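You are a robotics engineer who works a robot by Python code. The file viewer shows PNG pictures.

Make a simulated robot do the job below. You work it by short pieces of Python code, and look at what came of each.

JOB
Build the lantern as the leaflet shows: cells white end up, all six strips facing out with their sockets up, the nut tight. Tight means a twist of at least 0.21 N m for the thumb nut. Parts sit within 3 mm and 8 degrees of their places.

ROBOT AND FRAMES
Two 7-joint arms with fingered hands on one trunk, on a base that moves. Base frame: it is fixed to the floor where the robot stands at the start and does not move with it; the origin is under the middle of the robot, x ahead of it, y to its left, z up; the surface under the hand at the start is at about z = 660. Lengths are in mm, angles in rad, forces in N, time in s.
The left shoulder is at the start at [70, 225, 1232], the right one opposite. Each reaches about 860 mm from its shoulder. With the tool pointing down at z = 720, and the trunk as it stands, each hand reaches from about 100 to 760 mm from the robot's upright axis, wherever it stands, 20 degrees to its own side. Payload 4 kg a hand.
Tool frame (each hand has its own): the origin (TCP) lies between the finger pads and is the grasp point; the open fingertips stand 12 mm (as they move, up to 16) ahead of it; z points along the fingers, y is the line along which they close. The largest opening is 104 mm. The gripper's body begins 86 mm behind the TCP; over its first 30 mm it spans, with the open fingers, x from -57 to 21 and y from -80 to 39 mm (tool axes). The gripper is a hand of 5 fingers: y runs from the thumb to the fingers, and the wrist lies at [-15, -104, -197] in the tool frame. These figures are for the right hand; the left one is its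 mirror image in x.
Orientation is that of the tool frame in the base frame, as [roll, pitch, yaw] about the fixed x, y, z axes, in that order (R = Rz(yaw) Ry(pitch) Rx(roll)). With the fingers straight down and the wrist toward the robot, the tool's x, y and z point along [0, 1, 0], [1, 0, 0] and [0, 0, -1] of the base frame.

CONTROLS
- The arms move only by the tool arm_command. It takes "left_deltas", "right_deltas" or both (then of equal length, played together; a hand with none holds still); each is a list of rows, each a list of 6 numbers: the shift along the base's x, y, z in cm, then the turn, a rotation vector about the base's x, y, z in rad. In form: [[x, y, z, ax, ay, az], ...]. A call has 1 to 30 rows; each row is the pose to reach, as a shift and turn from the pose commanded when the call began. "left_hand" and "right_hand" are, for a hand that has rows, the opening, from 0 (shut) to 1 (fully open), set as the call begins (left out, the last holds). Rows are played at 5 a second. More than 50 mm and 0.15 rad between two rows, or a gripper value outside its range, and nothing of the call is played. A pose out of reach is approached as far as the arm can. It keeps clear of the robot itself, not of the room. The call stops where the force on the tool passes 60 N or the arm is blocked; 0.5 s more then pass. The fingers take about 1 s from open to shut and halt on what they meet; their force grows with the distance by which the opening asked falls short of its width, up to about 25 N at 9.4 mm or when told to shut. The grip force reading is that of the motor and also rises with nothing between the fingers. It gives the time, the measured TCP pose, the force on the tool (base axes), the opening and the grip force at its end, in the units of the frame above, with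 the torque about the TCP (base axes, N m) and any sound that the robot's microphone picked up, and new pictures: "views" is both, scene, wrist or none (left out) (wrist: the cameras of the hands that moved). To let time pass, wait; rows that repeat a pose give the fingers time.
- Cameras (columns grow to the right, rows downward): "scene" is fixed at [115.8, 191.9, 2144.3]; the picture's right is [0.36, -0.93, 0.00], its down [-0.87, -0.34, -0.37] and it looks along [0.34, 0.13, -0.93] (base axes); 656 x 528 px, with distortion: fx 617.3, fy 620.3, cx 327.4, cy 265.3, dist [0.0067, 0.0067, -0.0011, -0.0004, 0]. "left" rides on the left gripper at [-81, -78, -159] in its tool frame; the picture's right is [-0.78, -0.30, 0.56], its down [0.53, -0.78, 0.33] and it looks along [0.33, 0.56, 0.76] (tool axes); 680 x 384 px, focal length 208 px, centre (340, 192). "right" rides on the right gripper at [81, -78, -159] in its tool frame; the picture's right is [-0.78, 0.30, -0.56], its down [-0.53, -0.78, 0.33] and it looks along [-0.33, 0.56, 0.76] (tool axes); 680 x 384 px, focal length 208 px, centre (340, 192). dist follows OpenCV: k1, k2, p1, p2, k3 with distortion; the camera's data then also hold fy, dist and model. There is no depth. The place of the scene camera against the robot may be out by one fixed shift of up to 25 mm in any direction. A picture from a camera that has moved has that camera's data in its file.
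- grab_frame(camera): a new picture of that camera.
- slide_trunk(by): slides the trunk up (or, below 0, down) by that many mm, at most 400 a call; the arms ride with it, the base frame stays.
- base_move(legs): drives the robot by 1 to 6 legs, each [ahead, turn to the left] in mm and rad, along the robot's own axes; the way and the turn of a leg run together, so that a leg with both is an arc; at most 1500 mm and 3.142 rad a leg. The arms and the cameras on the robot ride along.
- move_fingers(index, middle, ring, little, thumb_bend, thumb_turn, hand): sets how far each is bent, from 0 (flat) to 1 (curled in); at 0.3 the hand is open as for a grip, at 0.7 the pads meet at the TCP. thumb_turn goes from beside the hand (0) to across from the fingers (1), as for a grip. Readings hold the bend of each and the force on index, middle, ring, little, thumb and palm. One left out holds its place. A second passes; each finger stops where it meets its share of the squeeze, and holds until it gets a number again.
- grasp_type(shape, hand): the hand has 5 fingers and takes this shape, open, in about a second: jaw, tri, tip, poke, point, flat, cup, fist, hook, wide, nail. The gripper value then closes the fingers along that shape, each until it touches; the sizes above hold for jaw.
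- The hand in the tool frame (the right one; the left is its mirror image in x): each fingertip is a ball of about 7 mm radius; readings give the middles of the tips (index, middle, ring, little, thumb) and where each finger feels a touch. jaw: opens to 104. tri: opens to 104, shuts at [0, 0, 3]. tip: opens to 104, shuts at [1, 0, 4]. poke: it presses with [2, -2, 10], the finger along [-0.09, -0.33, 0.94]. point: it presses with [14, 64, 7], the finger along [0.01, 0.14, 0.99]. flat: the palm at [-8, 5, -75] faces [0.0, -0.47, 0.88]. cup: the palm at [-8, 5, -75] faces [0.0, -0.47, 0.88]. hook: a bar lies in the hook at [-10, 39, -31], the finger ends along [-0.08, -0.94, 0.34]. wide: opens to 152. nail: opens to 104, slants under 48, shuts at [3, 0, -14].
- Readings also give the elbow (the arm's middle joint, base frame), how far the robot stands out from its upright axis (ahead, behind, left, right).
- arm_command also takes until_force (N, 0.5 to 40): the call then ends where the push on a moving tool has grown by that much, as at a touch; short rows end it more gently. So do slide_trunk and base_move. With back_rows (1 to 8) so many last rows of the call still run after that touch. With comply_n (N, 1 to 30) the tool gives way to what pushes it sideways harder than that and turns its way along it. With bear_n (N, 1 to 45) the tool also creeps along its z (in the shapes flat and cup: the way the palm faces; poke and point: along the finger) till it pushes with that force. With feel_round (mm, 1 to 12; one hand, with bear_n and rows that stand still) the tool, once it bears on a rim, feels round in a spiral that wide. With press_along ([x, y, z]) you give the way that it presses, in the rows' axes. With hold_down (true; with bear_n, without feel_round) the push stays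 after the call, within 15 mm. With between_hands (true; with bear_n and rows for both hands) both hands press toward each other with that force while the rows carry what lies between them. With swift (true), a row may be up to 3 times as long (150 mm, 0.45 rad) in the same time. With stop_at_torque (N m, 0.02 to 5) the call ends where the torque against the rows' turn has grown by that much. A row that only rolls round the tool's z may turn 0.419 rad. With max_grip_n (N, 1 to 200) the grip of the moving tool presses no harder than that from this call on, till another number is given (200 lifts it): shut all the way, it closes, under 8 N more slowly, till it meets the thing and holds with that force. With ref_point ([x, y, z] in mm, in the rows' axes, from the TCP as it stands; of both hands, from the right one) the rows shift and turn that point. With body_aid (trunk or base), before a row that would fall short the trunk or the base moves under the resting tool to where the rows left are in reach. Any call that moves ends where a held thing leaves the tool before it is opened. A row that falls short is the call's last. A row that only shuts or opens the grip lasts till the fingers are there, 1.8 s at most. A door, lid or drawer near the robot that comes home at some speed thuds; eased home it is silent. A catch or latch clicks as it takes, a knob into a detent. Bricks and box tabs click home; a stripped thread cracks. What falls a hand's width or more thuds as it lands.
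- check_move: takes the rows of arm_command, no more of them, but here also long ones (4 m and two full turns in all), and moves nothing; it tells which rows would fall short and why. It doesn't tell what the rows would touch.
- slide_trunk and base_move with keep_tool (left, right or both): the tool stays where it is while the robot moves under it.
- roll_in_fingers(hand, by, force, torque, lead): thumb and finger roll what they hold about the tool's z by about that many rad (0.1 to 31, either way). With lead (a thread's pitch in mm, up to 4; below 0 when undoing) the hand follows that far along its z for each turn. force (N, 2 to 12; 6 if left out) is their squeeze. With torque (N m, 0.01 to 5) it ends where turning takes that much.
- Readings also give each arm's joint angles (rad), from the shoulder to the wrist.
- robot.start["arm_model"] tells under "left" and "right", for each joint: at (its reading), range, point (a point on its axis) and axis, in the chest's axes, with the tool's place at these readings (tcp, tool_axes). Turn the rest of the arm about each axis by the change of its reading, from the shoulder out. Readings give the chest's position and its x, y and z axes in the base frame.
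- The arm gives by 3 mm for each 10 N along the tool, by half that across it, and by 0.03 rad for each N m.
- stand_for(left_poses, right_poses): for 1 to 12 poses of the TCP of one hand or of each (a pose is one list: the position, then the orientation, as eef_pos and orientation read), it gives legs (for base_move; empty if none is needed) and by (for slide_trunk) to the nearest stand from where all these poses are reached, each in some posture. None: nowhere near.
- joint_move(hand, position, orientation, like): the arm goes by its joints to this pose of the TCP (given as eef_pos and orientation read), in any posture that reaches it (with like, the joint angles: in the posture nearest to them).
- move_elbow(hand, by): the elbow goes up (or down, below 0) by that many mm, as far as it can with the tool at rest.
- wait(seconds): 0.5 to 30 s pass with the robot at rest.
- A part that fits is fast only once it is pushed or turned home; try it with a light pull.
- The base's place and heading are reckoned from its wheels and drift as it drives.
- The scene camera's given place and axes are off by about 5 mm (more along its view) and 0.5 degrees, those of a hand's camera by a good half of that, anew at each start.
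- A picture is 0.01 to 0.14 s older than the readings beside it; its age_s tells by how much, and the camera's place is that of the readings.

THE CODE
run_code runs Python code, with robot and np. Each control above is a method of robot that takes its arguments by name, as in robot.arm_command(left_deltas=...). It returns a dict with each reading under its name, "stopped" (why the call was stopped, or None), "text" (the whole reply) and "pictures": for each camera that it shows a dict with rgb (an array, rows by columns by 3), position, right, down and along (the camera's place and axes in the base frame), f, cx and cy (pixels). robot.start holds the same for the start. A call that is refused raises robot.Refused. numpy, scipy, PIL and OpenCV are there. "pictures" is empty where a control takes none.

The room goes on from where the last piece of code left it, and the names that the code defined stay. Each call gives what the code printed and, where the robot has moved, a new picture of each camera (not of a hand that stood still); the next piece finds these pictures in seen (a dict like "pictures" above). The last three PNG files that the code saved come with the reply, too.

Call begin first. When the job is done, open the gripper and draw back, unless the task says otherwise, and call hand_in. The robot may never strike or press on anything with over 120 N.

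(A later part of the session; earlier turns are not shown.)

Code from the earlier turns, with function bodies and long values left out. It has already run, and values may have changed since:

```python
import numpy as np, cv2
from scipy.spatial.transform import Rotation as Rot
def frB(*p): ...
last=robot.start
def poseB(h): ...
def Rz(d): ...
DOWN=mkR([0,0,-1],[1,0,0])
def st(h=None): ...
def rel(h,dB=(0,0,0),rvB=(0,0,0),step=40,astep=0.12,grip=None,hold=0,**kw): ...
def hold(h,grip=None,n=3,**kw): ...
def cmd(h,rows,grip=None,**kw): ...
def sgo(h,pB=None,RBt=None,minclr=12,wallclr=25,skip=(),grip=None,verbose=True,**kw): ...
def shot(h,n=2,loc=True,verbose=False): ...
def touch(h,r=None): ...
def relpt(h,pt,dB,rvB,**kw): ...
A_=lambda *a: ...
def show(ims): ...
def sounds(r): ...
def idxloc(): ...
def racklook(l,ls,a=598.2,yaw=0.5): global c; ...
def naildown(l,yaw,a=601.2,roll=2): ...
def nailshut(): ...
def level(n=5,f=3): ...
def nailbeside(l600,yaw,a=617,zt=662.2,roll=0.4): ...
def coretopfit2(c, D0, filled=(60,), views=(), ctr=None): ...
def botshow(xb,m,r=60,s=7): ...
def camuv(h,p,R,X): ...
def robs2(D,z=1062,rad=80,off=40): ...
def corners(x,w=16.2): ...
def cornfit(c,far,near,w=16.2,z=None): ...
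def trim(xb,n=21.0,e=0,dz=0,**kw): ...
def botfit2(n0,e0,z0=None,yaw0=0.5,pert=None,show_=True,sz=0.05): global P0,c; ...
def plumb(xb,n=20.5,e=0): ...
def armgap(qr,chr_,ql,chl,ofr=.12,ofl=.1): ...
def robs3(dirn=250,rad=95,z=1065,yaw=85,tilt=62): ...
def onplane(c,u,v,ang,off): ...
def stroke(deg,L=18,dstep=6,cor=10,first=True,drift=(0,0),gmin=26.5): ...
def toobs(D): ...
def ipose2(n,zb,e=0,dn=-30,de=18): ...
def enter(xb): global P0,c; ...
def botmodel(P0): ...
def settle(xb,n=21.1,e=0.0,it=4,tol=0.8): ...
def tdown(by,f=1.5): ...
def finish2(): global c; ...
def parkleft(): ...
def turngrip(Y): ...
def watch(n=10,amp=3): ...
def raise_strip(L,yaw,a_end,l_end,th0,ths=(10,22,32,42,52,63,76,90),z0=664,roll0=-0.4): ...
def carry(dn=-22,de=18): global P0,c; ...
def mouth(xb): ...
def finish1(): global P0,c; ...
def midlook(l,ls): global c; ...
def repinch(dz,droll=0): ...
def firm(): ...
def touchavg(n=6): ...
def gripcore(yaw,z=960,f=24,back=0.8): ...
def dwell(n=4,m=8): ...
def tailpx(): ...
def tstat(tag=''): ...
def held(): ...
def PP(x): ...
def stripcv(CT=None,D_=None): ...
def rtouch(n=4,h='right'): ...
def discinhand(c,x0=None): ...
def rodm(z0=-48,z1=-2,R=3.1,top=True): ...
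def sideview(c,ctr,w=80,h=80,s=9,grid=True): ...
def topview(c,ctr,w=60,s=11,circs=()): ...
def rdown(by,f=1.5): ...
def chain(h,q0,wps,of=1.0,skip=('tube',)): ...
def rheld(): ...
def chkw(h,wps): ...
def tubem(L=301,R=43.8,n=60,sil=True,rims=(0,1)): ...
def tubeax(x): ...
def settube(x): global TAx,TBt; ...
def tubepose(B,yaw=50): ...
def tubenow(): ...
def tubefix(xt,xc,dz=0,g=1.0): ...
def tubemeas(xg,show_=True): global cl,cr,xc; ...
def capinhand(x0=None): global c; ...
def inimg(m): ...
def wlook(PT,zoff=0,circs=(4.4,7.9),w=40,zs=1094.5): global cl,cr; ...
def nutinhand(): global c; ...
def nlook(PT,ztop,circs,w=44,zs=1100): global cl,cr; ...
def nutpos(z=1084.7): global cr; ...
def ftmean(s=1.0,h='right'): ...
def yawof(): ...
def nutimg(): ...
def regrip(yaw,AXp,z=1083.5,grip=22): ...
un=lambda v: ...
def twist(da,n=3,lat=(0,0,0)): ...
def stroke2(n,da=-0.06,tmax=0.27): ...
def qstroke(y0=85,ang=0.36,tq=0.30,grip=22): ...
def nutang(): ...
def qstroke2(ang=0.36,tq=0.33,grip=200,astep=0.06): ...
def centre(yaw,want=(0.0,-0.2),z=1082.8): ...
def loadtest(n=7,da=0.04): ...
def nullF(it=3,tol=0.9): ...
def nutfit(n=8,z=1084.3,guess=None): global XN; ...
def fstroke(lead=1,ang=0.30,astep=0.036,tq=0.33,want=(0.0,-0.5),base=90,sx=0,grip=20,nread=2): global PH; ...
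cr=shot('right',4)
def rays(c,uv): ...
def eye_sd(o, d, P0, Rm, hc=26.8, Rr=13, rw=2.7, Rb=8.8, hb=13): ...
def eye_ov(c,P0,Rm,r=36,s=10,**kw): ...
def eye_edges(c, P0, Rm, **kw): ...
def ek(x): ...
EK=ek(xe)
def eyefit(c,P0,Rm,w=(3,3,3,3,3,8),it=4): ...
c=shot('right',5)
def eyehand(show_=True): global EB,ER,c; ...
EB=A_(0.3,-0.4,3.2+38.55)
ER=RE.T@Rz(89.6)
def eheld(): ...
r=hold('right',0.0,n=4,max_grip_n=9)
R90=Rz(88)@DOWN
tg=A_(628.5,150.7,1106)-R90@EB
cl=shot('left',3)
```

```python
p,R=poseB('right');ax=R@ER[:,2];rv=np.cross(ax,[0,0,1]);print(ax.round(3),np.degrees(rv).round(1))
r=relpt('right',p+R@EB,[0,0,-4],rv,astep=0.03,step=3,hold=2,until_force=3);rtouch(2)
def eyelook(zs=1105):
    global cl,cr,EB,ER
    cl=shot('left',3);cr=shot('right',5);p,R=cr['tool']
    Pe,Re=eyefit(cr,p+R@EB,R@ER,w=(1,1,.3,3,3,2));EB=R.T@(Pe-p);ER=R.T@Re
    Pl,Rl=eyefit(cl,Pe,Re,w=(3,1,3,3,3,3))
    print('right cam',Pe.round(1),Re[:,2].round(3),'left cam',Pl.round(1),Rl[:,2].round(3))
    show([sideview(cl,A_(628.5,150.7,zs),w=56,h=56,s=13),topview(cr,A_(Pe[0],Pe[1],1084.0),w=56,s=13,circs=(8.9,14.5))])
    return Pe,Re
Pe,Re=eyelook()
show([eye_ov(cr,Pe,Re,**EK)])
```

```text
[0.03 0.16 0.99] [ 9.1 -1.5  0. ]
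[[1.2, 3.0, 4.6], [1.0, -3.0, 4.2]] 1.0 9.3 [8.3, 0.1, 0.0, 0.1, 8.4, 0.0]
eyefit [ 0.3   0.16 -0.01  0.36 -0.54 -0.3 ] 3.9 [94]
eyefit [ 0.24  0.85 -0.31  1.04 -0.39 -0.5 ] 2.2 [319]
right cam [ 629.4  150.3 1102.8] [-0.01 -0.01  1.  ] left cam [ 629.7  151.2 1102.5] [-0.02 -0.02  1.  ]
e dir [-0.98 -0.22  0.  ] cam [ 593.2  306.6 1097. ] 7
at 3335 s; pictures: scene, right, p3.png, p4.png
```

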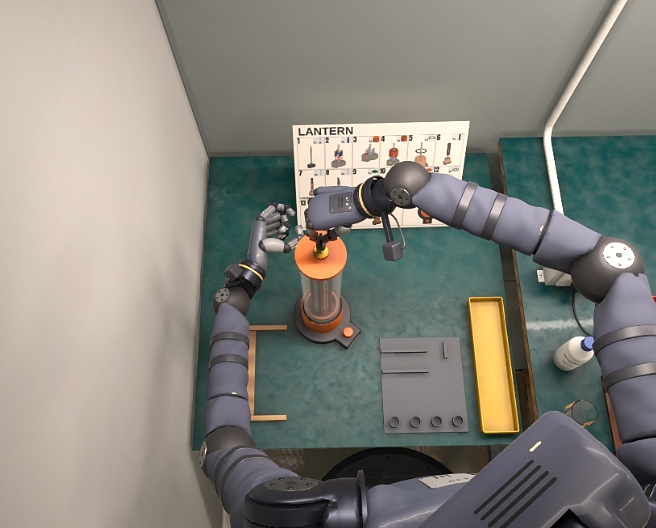

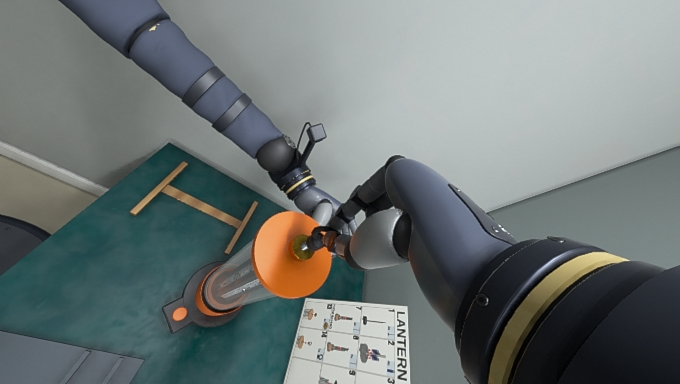

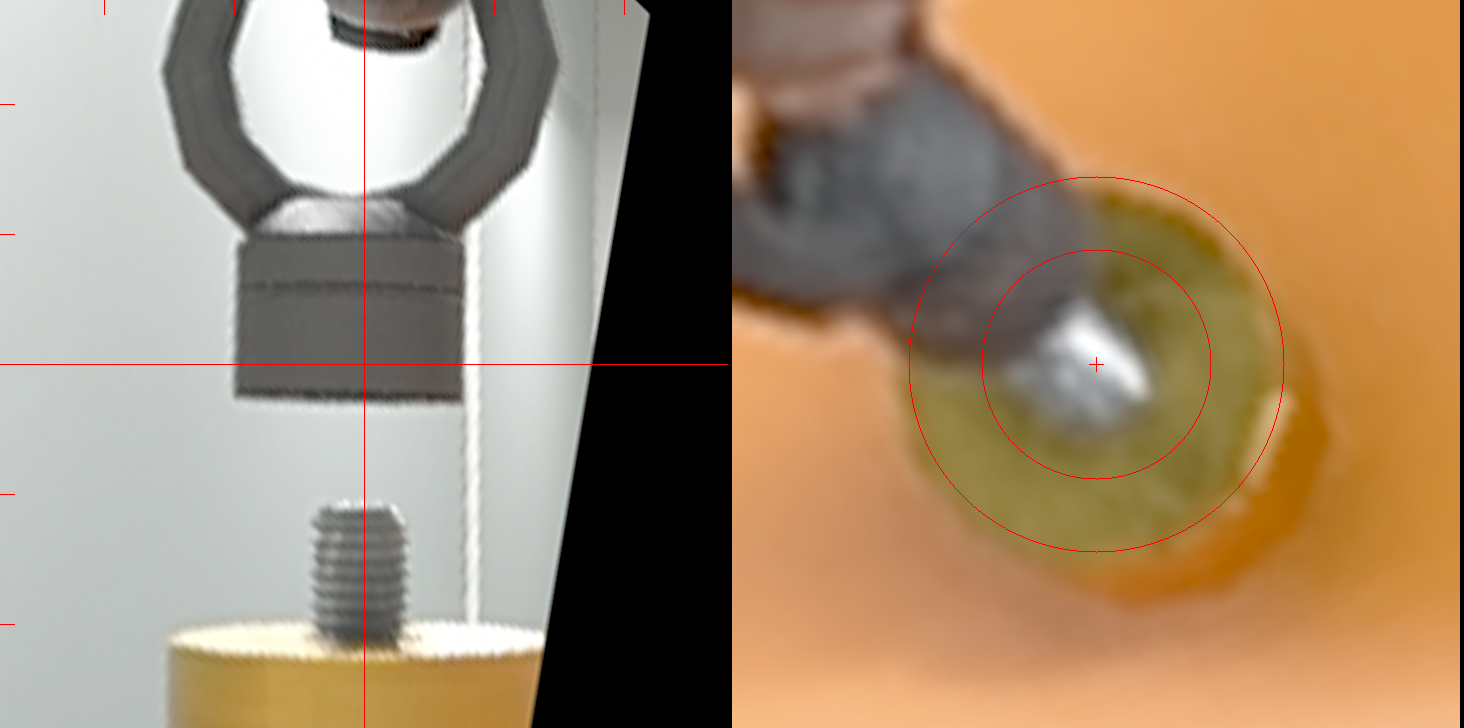

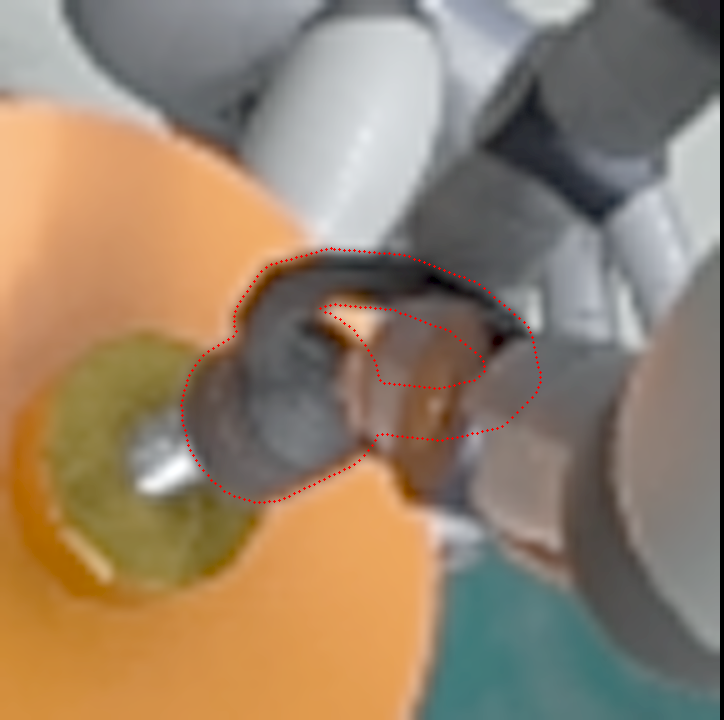

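```python
r=rel('right',[-1.0,0.95,-5.3],step=3,hold=2,until_force=2);touch('right')
Pe,Re=eyelook()
```

```text
['right_touch: [[2.0, 2.8, 4.7], -, -, -, [0.4, -2.4, 3.3]]'] gap 1.0 ff [8.3, 0.0, 0.0, 0.0, 8.3, 0.0] tips [1.4, 7.2, 4.3] [-0.5, -8.3, 2.6]
eyefit [ 0.19 -0.01 -0.03 -0.18 -0.68  0.65] 4.3 [94]
eyefit [ 0.21  0.15  0.05 -0.6  -0.31 -2.25] 2.7 [325]
right cam [ 628.9  150.9 1097.5] [-0.03 -0.    1.  ] left cam [ 629.1  151.  1097.6] [-0.03  0.01  1.  ]
e dir [-0.98 -0.22  0.  ] cam [ 593.2  306.6 1096.9] 7
at 3336 s; pictures: scene, right, p5.png
```

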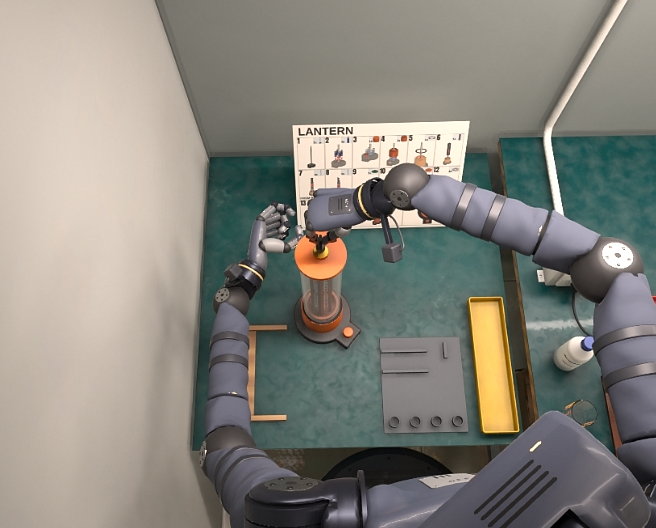

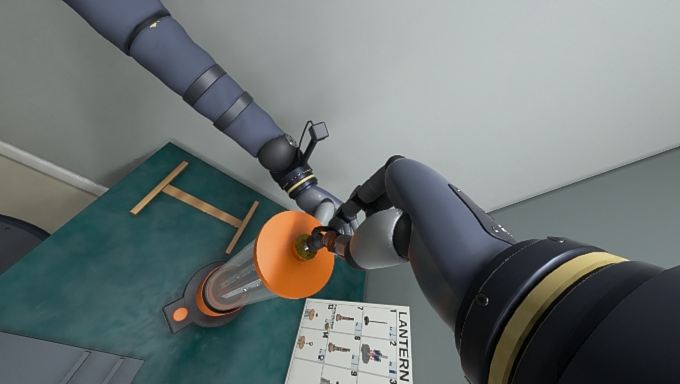

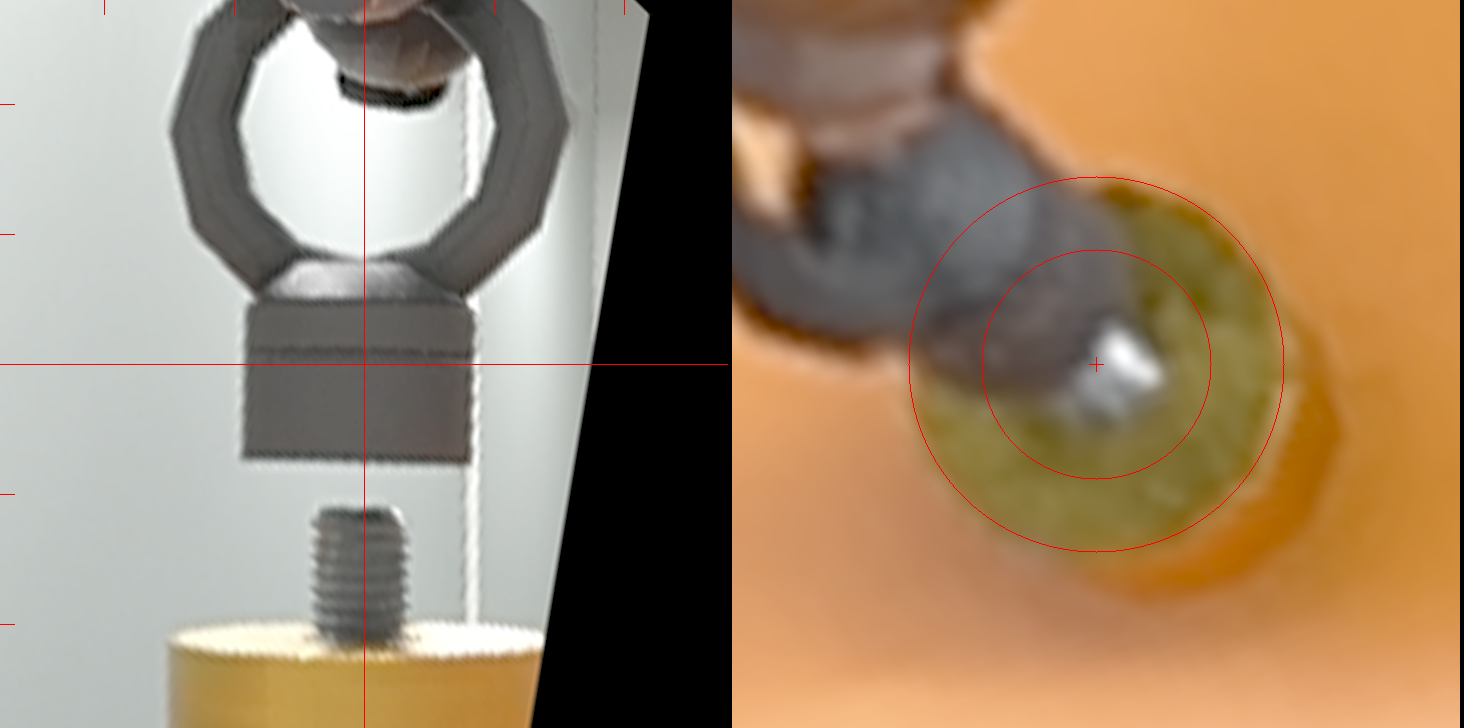

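```python
r=rdown(12,2.0);touch('right');F,T=ftmean(0.5);print(F.round(1))
Pe,Re=eyelook()
```

```text
None [-0.2  0.2  0. ] [ 627.   151.4 1128.9]
['right_touch: [[0.8, 1.4, 4.2], -, -, -, [0.7, -3.2, 3.6]]'] gap 1.0 ff [7.4, 0.0, 0.1, 0.0, 7.4, 0.1] tips [2.7, 5.1, 3.7] [0.4, -6.7, 2.7]
[ 0.1 -0.1  0.1]
eyefit [ 0.19 -0.29 -0.01 -0.33  0.74  0.85] 4.8 [81]
eyefit [ 0.05  0.38  0.33 -0.44 -1.08 -2.05] 2.7 [316]
right cam [ 628.4  151.4 1086.1] [-0.01  0.    1.  ] left cam [ 628.5  151.8 1086.4] [-0.03  0.01  1.  ]
e dir [-0.98 -0.22  0.  ] cam [ 593.2  306.7 1097. ] 7
at 3338 s; pictures: scene, right, p6.png
```

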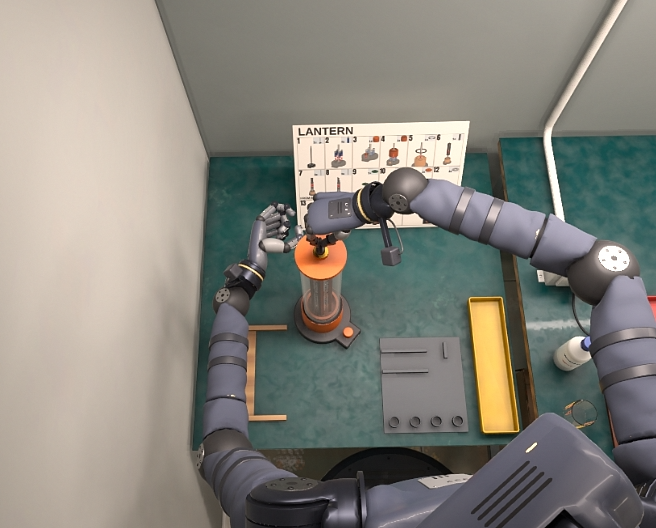

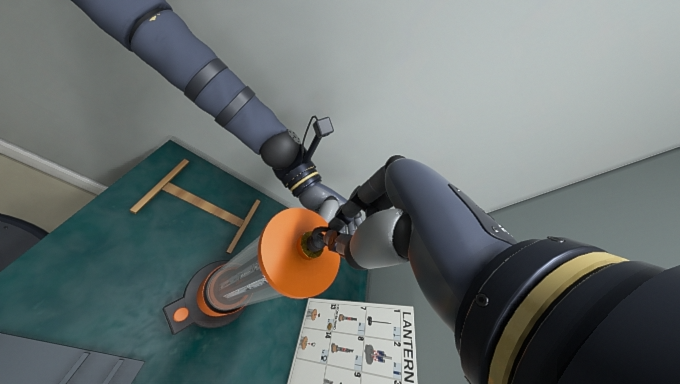

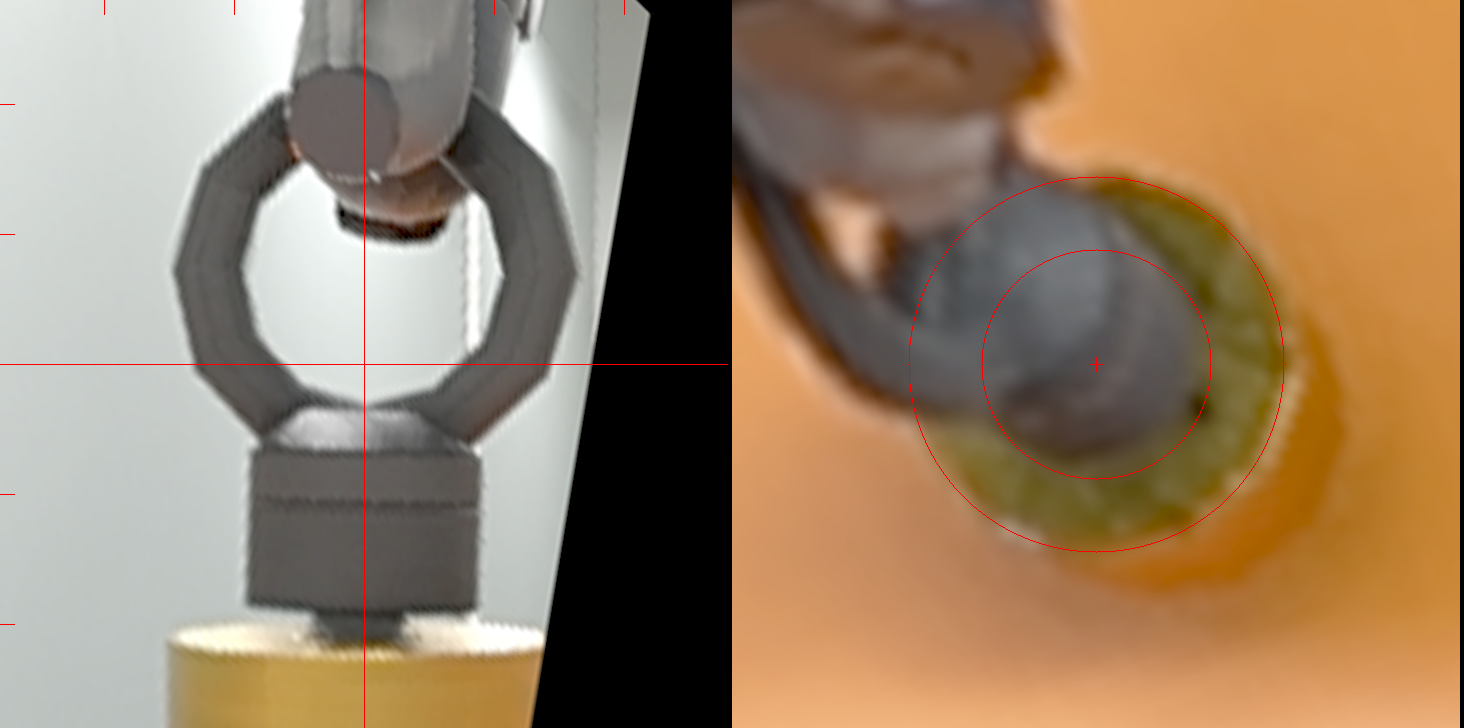

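```python
r=rdown(3.5,1.8);touch('right');F,T=ftmean(0.5);print(F.round(1))
Pe,Re=eyelook()
```

```text
>> stopped: the force on the tool changed by as much as was asked; the commanded pose is now the measured one
the force on the tool changed by as much as was asked; the commanded pose is now the measured one [0.4 0.  1.8] [ 627.5  151.  1127.9]
['right_touch: [[1.4, 1.6, 3.0], -, -, -, [1.4, -3.3, 3.3]]'] gap 1.2 ff [8.4, 0.0, 0.0, 0.0, 8.2, 0.0] tips [2.8, 5.4, 2.8] [0.4, -6.7, 2.7]
[-0.2  0.   1.2]
eyefit [-0.07 -0.3  -0.01 -1.19  0.69  0.02] 5.0 [84]
eyefit [-0.3   0.96  0.81  0.13 -1.19 -3.07] 2.5 [316]
right cam [ 628.6  151.2 1085.6] [-0.    0.02  1.  ] left cam [ 628.2  152.2 1086.4] [-0.02  0.02  1.  ]
e dir [-0.98 -0.22  0.  ] cam [ 593.2  306.7 1097. ] 7
at 3339 s; pictures: scene, p0.png
```

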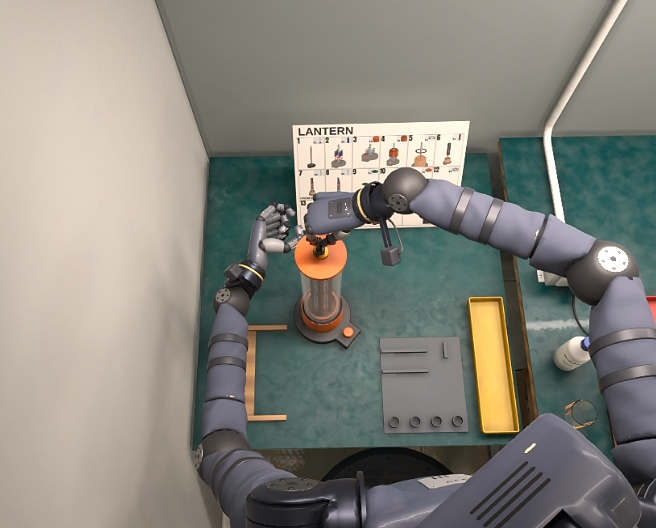

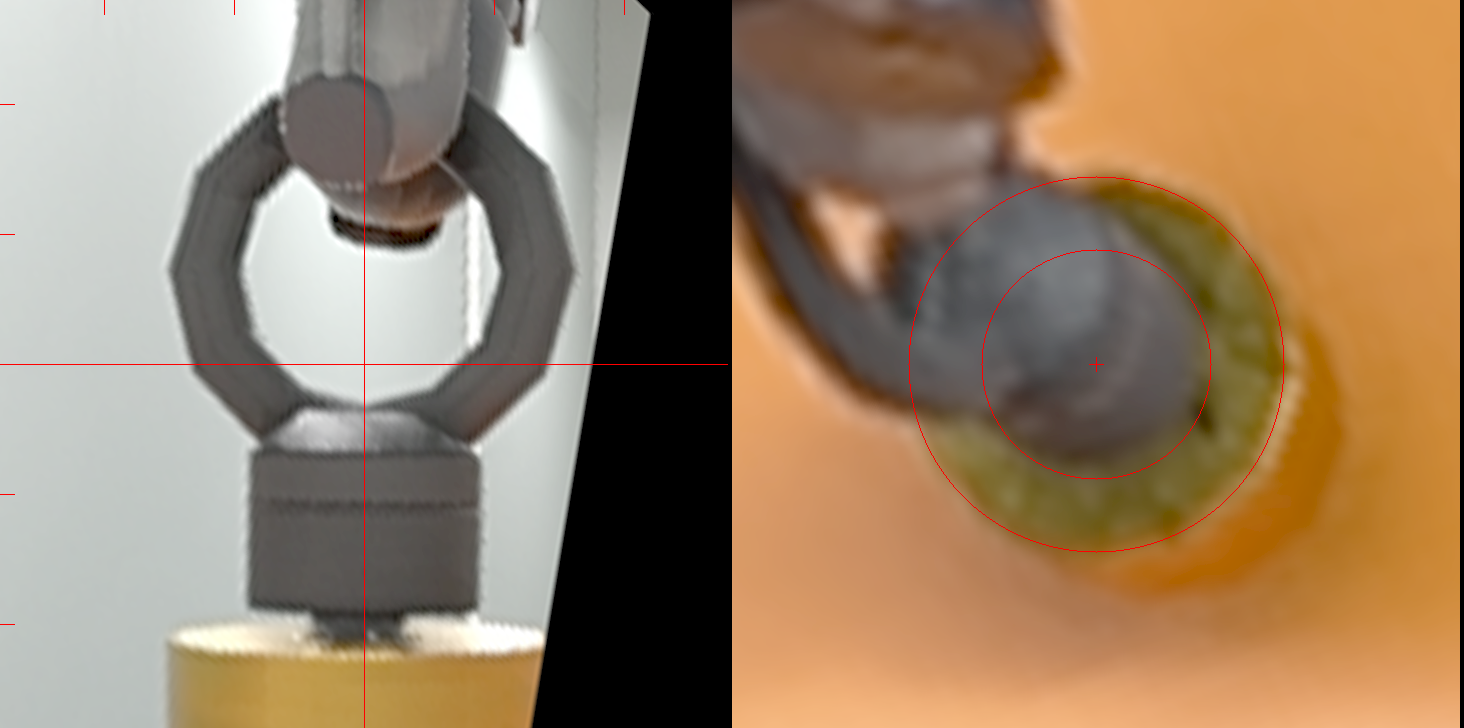

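```python
def turnv(ang,axp,n=None,dz=0,**kw):
    # turn about the vertical through axp, rows on the true arc
    p,R=poseB('right');n=n or int(np.ceil(abs(ang)/0.06));rows=[]
    for i in range(n):
        a=ang*(i+1)/n;Q=Rot.from_rotvec([0,0,a]).as_matrix();d=axp+Q@(p-axp)-p+[0,0,dz*(i+1)/n]
        rows.append(list(np.r_[frB(d)/10,0,0,a]))
    return cmd('right',rows+[rows[-1]],None,**kw)
p,R=poseB('right');Pw=p+R@A_(1.2,-0.6,3.2);print(Pw.round(1))
chkw('right',[(p,Rz(-55)@R)])
for k in range(3):
    p,R=poseB('right');Pw=p+R@A_(1.2,-0.6,3.2)
    r=turnv(-0.3,Pw,dz=-0.1,until_force=4);sounds(r);F,T=ftmean(0.5);print(round(yawof(),1),F.round(1),T.round(2));touch('right')
    if r['stopped'] or np.linalg.norm(F[:2])>3:break
Pe,Re=eyelook();print(np.degrees(np.arctan2(Re[1,0],Re[0,0])))
```

```text
[ 626.2  150.9 1124.7]
5 every row is in reach
71.0 [ 0.4 -0.2  1.6] [ 0.01  0.03 -0.02]
['right_touch: [[1.2, 2.6, 3.3], -, -, -, [0.8, -4.0, 3.1]]'] gap 1.6 ff [8.3, 0.0, 0.1, 0.1, 8.3, 0.1] tips [2.8, 5.4, 2.8] [0.1, -7.2, 2.7]
53.9 [-0.1  0.4  1.7] [0. 0. 0.]
['right_touch: [[0.8, 1.7, 2.6], -, -, -, [1.2, -4.4, 2.6]]'] gap 1.5 ff [8.3, 0.0, 0.0, 0.1, 8.4, 0.1] tips [2.8, 5.4, 2.8] [-0.5, -8.4, 2.7]
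36.6 [ 0.  -0.1  0.8] [-0.02 -0.01 -0.02]
['right_touch: [[2.7, 3.0, 5.2], -, -, -, [2.3, -3.0, 3.4]]'] gap 0.5 ff [7.8, 0.0, 0.0, 0.0, 7.6, 0.1] tips [1.6, 6.2, 3.9] [2.5, -7.0, 2.6]
eyefit [ 0.89  0.68  0.01  0.34 -3.18 -7.89] 3.3 [95]
eyefit [ 0.21  1.2   1.2  -1.25 -0.27  1.98] 3.8 [299]
right cam [ 628.5  151.  1085.6] [-0.04  0.01  1.  ] left cam [ 628.7  152.2 1086.8] [-0.05  0.03  1.  ]
e dir [-0.98 -0.22  0.  ] cam [ 593.7  307.  1097.6] 7
122.02977609277615
at 3345 s; pictures: scene, right, p1.png
```

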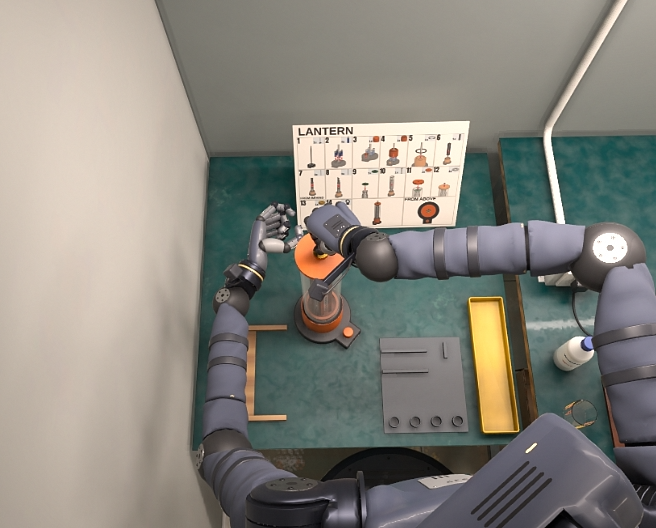

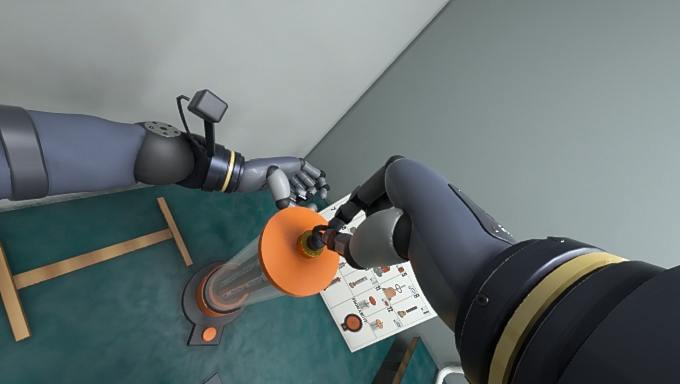

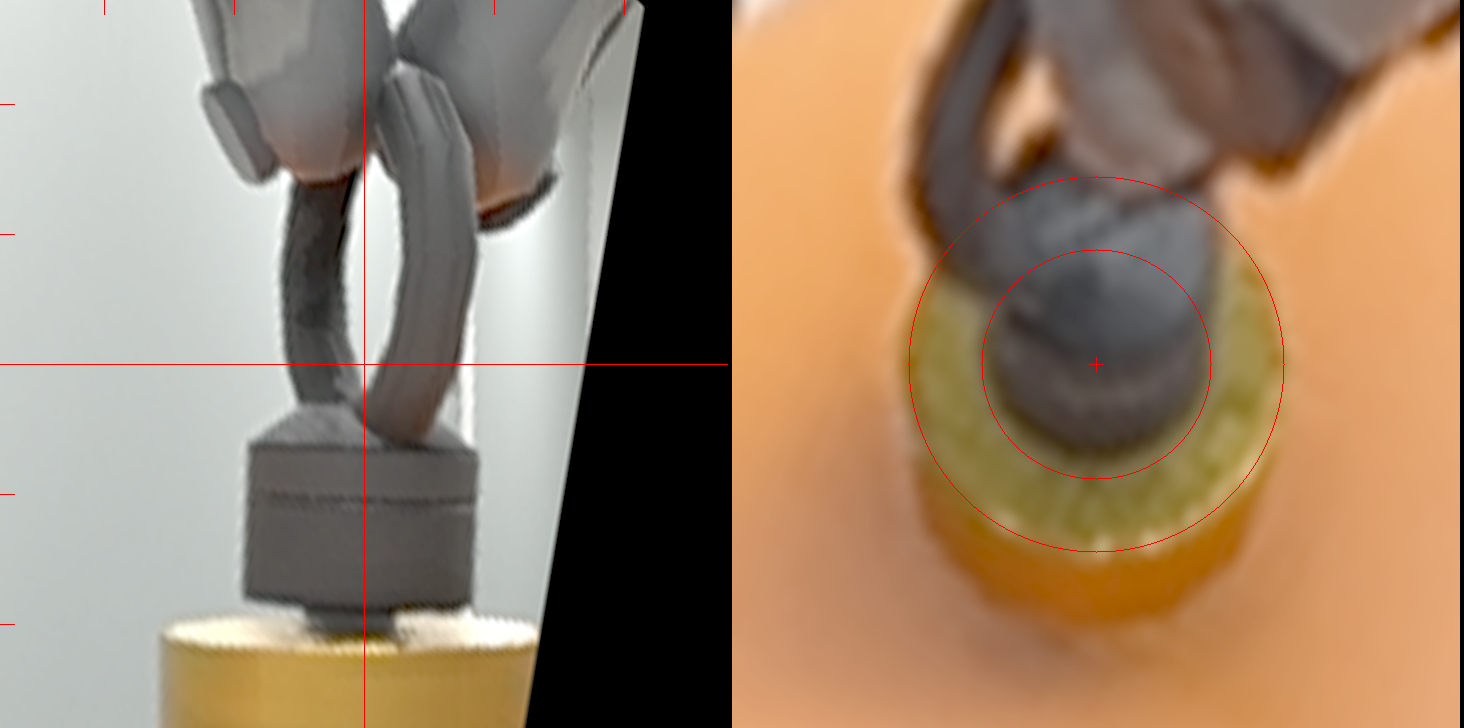

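```python
def eyeside(n=4):
    global cl
    cl=shot('left',n);return sideview(cl,A_(628.5,150.7,1092),w=36,h=30,s=20)
i0=eyeside()
r=rdown(-2.5,2.0);F,T=ftmean(1);print(F.round(1));touch('right')
show([i0,eyeside()])
```

```text
e dir [-0.98 -0.22  0.  ] cam [ 593.7  307.  1097.6] 7
None [ 0.3 -0.2 -0.9] [ 626.6  150.5 1130.3]
[-0.1 -0.2  0.1]
['right_touch: [[0.9, 2.3, 3.7], -, -, -, [0.1, -4.6, 3.5]]'] gap 0.7 ff [8.2, 0.1, 0.0, 0.0, 8.2, 0.0] tips [1.8, 4.8, 4.4] [1.4, -8.1, 3.4]
e dir [-0.98 -0.22  0.  ] cam [ 593.9  306.9 1097.6] 7
at 3347 s; pictures: scene, p2.png
```

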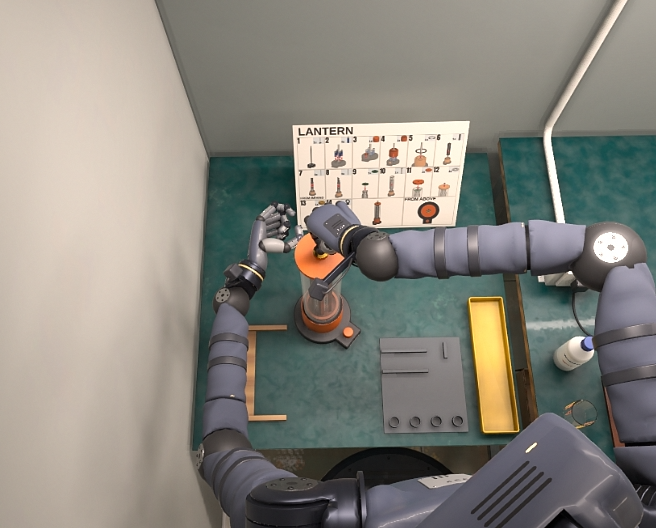

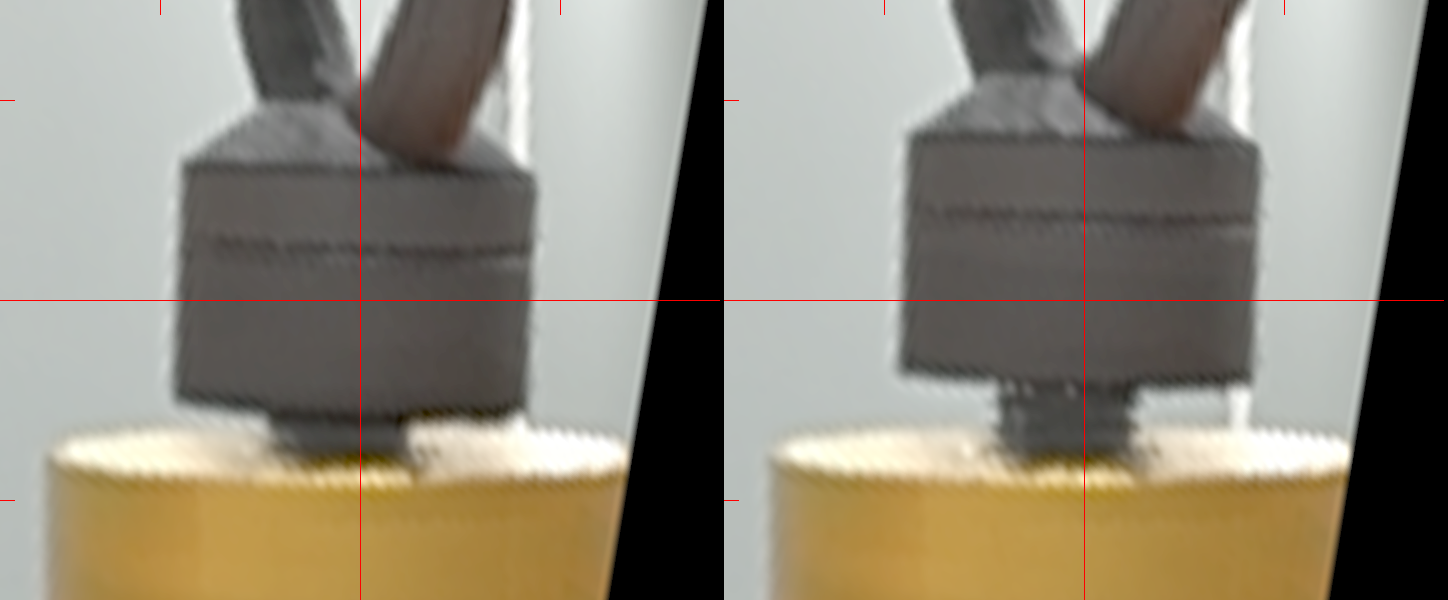

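```python
rel('right',[1.3,-0.5,0],hold=1)
r=rdown(5,2.0);F,T=ftmean(0.5);print(F.round(1))
r=hold('right',None,6,bear_n=5,press_along=[0,0,-1]);F,T=ftmean(0.5);print(F.round(1));touch('right')
i0=eyeside()
p,R=poseB('right');chkw('right',[(p,Rz(-30)@R)]);print(armgap(last['right_joint angles'],None,last['left_joint angles'],None,ofr=.1,ofl=.2))
for k in range(2):
    p,R=poseB('right');Pw=p+R@A_(1.2,-0.8,3.2)
    r=turnv(-0.22,Pw,dz=-0.1,until_force=5);sounds(r);F,T=ftmean(0.5);print(round(yawof(),1),F.round(1),T.round(2));touch('right')
    if r['stopped'] or np.linalg.norm(F[:2])>3:break
show([i0,eyeside()])
```

```text
>> stopped: the force on the tool changed by as much as was asked; the commanded pose is now the measured one
the force on the tool changed by as much as was asked; the commanded pose is now the measured one [-0.8 -0.   1.1] [ 629.4  149.9 1128.3]
[-0.1 -0.1  0.6]
[ 0.1 -0.1  0.2]
[] gap 0.1 ff [0.1, 0.1, 0.0, 0.0, 0.0, 0.1] tips [1.3, 3.0, 2.9] [-0.9, -3.5, 2.5]
e dir [-0.98 -0.22  0.  ] cam [ 593.9  306.9 1097.5] 7
3 every row is in reach
(102, (np.int64(6), np.int64(30)))
24.2 [0.1 0.3 0.2] [-0.02  0.01  0.01]
[] gap 0.1 ff [0.2, 0.0, 0.1, 0.1, 0.0, 0.1] tips [1.3, 3.0, 2.9] [-0.9, -3.5, 2.5]
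11.3 [-0.1  0.  -0.1] [ 0.01  0.01 -0.02]
[] gap 0.1 ff [0.2, 0.0, 0.0, 0.1, 0.0, 0.0] tips [1.3, 3.0, 2.9] [-0.9, -3.5, 2.5]
e dir [-0.98 -0.22  0.  ] cam [ 593.9  306.8 1097.6] 7
at 3356 s; pictures: scene, right, p3.png
```

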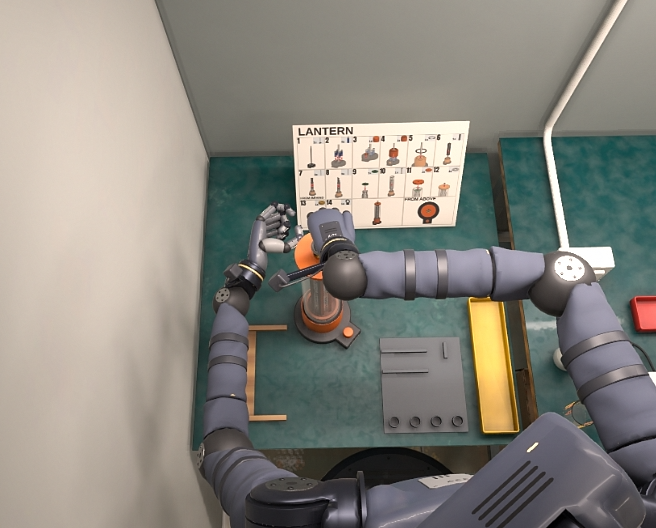

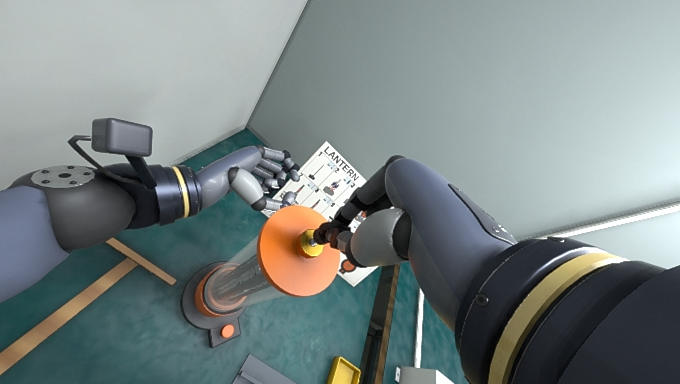

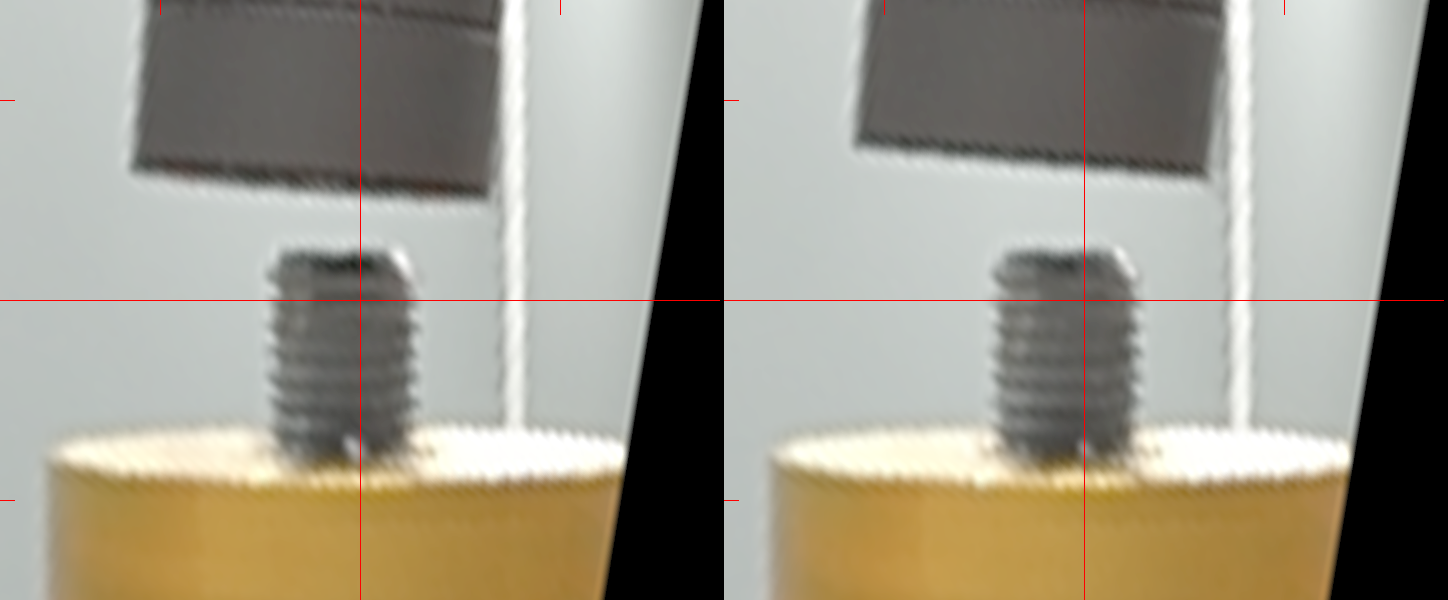

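```python
st('right')
cl=shot('left',3);cr=shot('right',5);p,R=cr['tool']
best=None
for yw in(95,105,115,125):
    Pl,Rl=eyefit([cl,cr],A_(630.5,150.5,1098),Rot.from_rotvec(np.radians([0,-5,0])).as_matrix()@Rz(yw),w=(3,3,3,5,5,15),it=4)
    print(Pl.round(1),Rl[:,2].round(3),np.degrees(np.arctan2(Rl[1,0],Rl[0,0])).round(1))
show([sideview(cl,A_(628.5,150.7,1112),w=60,h=70,s=10),eye_ov(cr,Pl,Rl,**EK)])
```

```text
right B [ 628.38  149.74 1124.1 ] z [0.172, 0.007, -0.985] y [0.966, 0.193, 0.17] F [ 0.18 -0.08 -0.6 ] T [0.01, 0.01, -0.02] gap 0.1 gf 8.7 ff [0.2, 0.0, 0.0, 0.1, 0.0, 0.0] elb [ 467.54 -196.92 1323.2 ] q [1.39, -0.14, -1.62, 1.4, 0.59, -1.39, 1.44]
eyefit [ 0.48  1.45  1.29  4.62 -1.91  3.05] 11.6 [174, 86]
[ 631.   151.9 1099.3] [-0.12 -0.09  0.99] 98.1
eyefit [0.05 1.47 0.91 3.51 0.2  4.71] 9.1 [177, 85]
[ 630.6  152.  1098.9] [-0.08 -0.07  0.99] 109.7
eyefit [ 0.11  1.54  0.88  3.89  0.15 -5.05] 10.6 [172, 83]
[ 630.6  152.  1098.9] [-0.09 -0.06  0.99] 109.9
eyefit [-0.2   1.29  1.02 -2.43  1.13 -1.71] 13.2 [218, 86]
[ 630.3  151.8 1099. ] [-0.07  0.04  1.  ] 123.3
e dir [-0.98 -0.22  0.  ] cam [ 593.9  306.8 1097.6] 7
at 3356 s; pictures: p4.png
```

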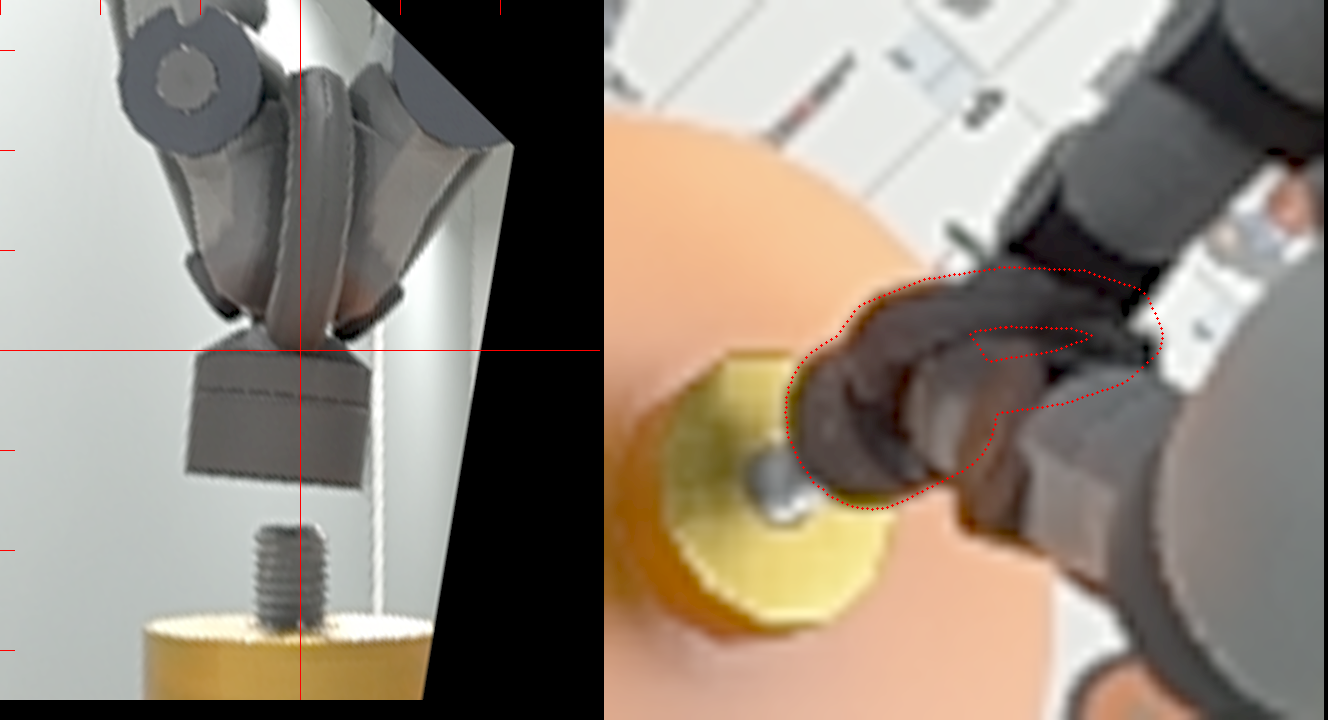

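```python
r=relpt('right',A_(630.6,152,1099),[-1.6,-0.5,0],np.radians([0,4.8,0]),astep=0.02,step=1,hold=3)
def eyelook2(P0,yw,zs=1105):
    global cl,cr
    cl=shot('left',3);cr=shot('right',5)
    Pl,Rl=eyefit([cl,cr],P0,Rz(yw),w=(3,3,3,3,3,8),it=5)
    Pr,Rr=eyefit(cr,Pl,Rl,w=(2,2,.1,.5,.5,1),it=3)
    print('both',Pl.round(1),Rl[:,2].round(3),np.degrees(np.arctan2(Rl[1,0],Rl[0,0])).round(1),'right',Pr.round(1))
    t=topview(cr,A_(Pr[0],Pr[1],1084.0),w=56,s=13,circs=(14.5,))
    show([sideview(cl,A_(628.5,150.7,zs),w=56,h=56,s=13),t]);show([eye_ov(cr,Pr,Rr,**EK)]);return Pr,Rr
Pe,Re=eyelook2(A_(629,151.5,1099),105)
```

```text
eyefit [ 0.54  0.21 -1.08  2.35 -0.99  5.44] 8.2 [192, 79]
eyefit [-0.14  0.01  0.    0.01  0.09 -0.4 ] 3.2 [81]
both [ 629.5  151.7 1097.9] [-0.01 -0.04  1.  ] 110.5 right [ 629.4  151.7 1097.9]
e dir [-0.98 -0.22  0.  ] cam [ 593.9  306.9 1097.6] 7
at 3357 s; pictures: scene, right, p5.png, p6.png
```

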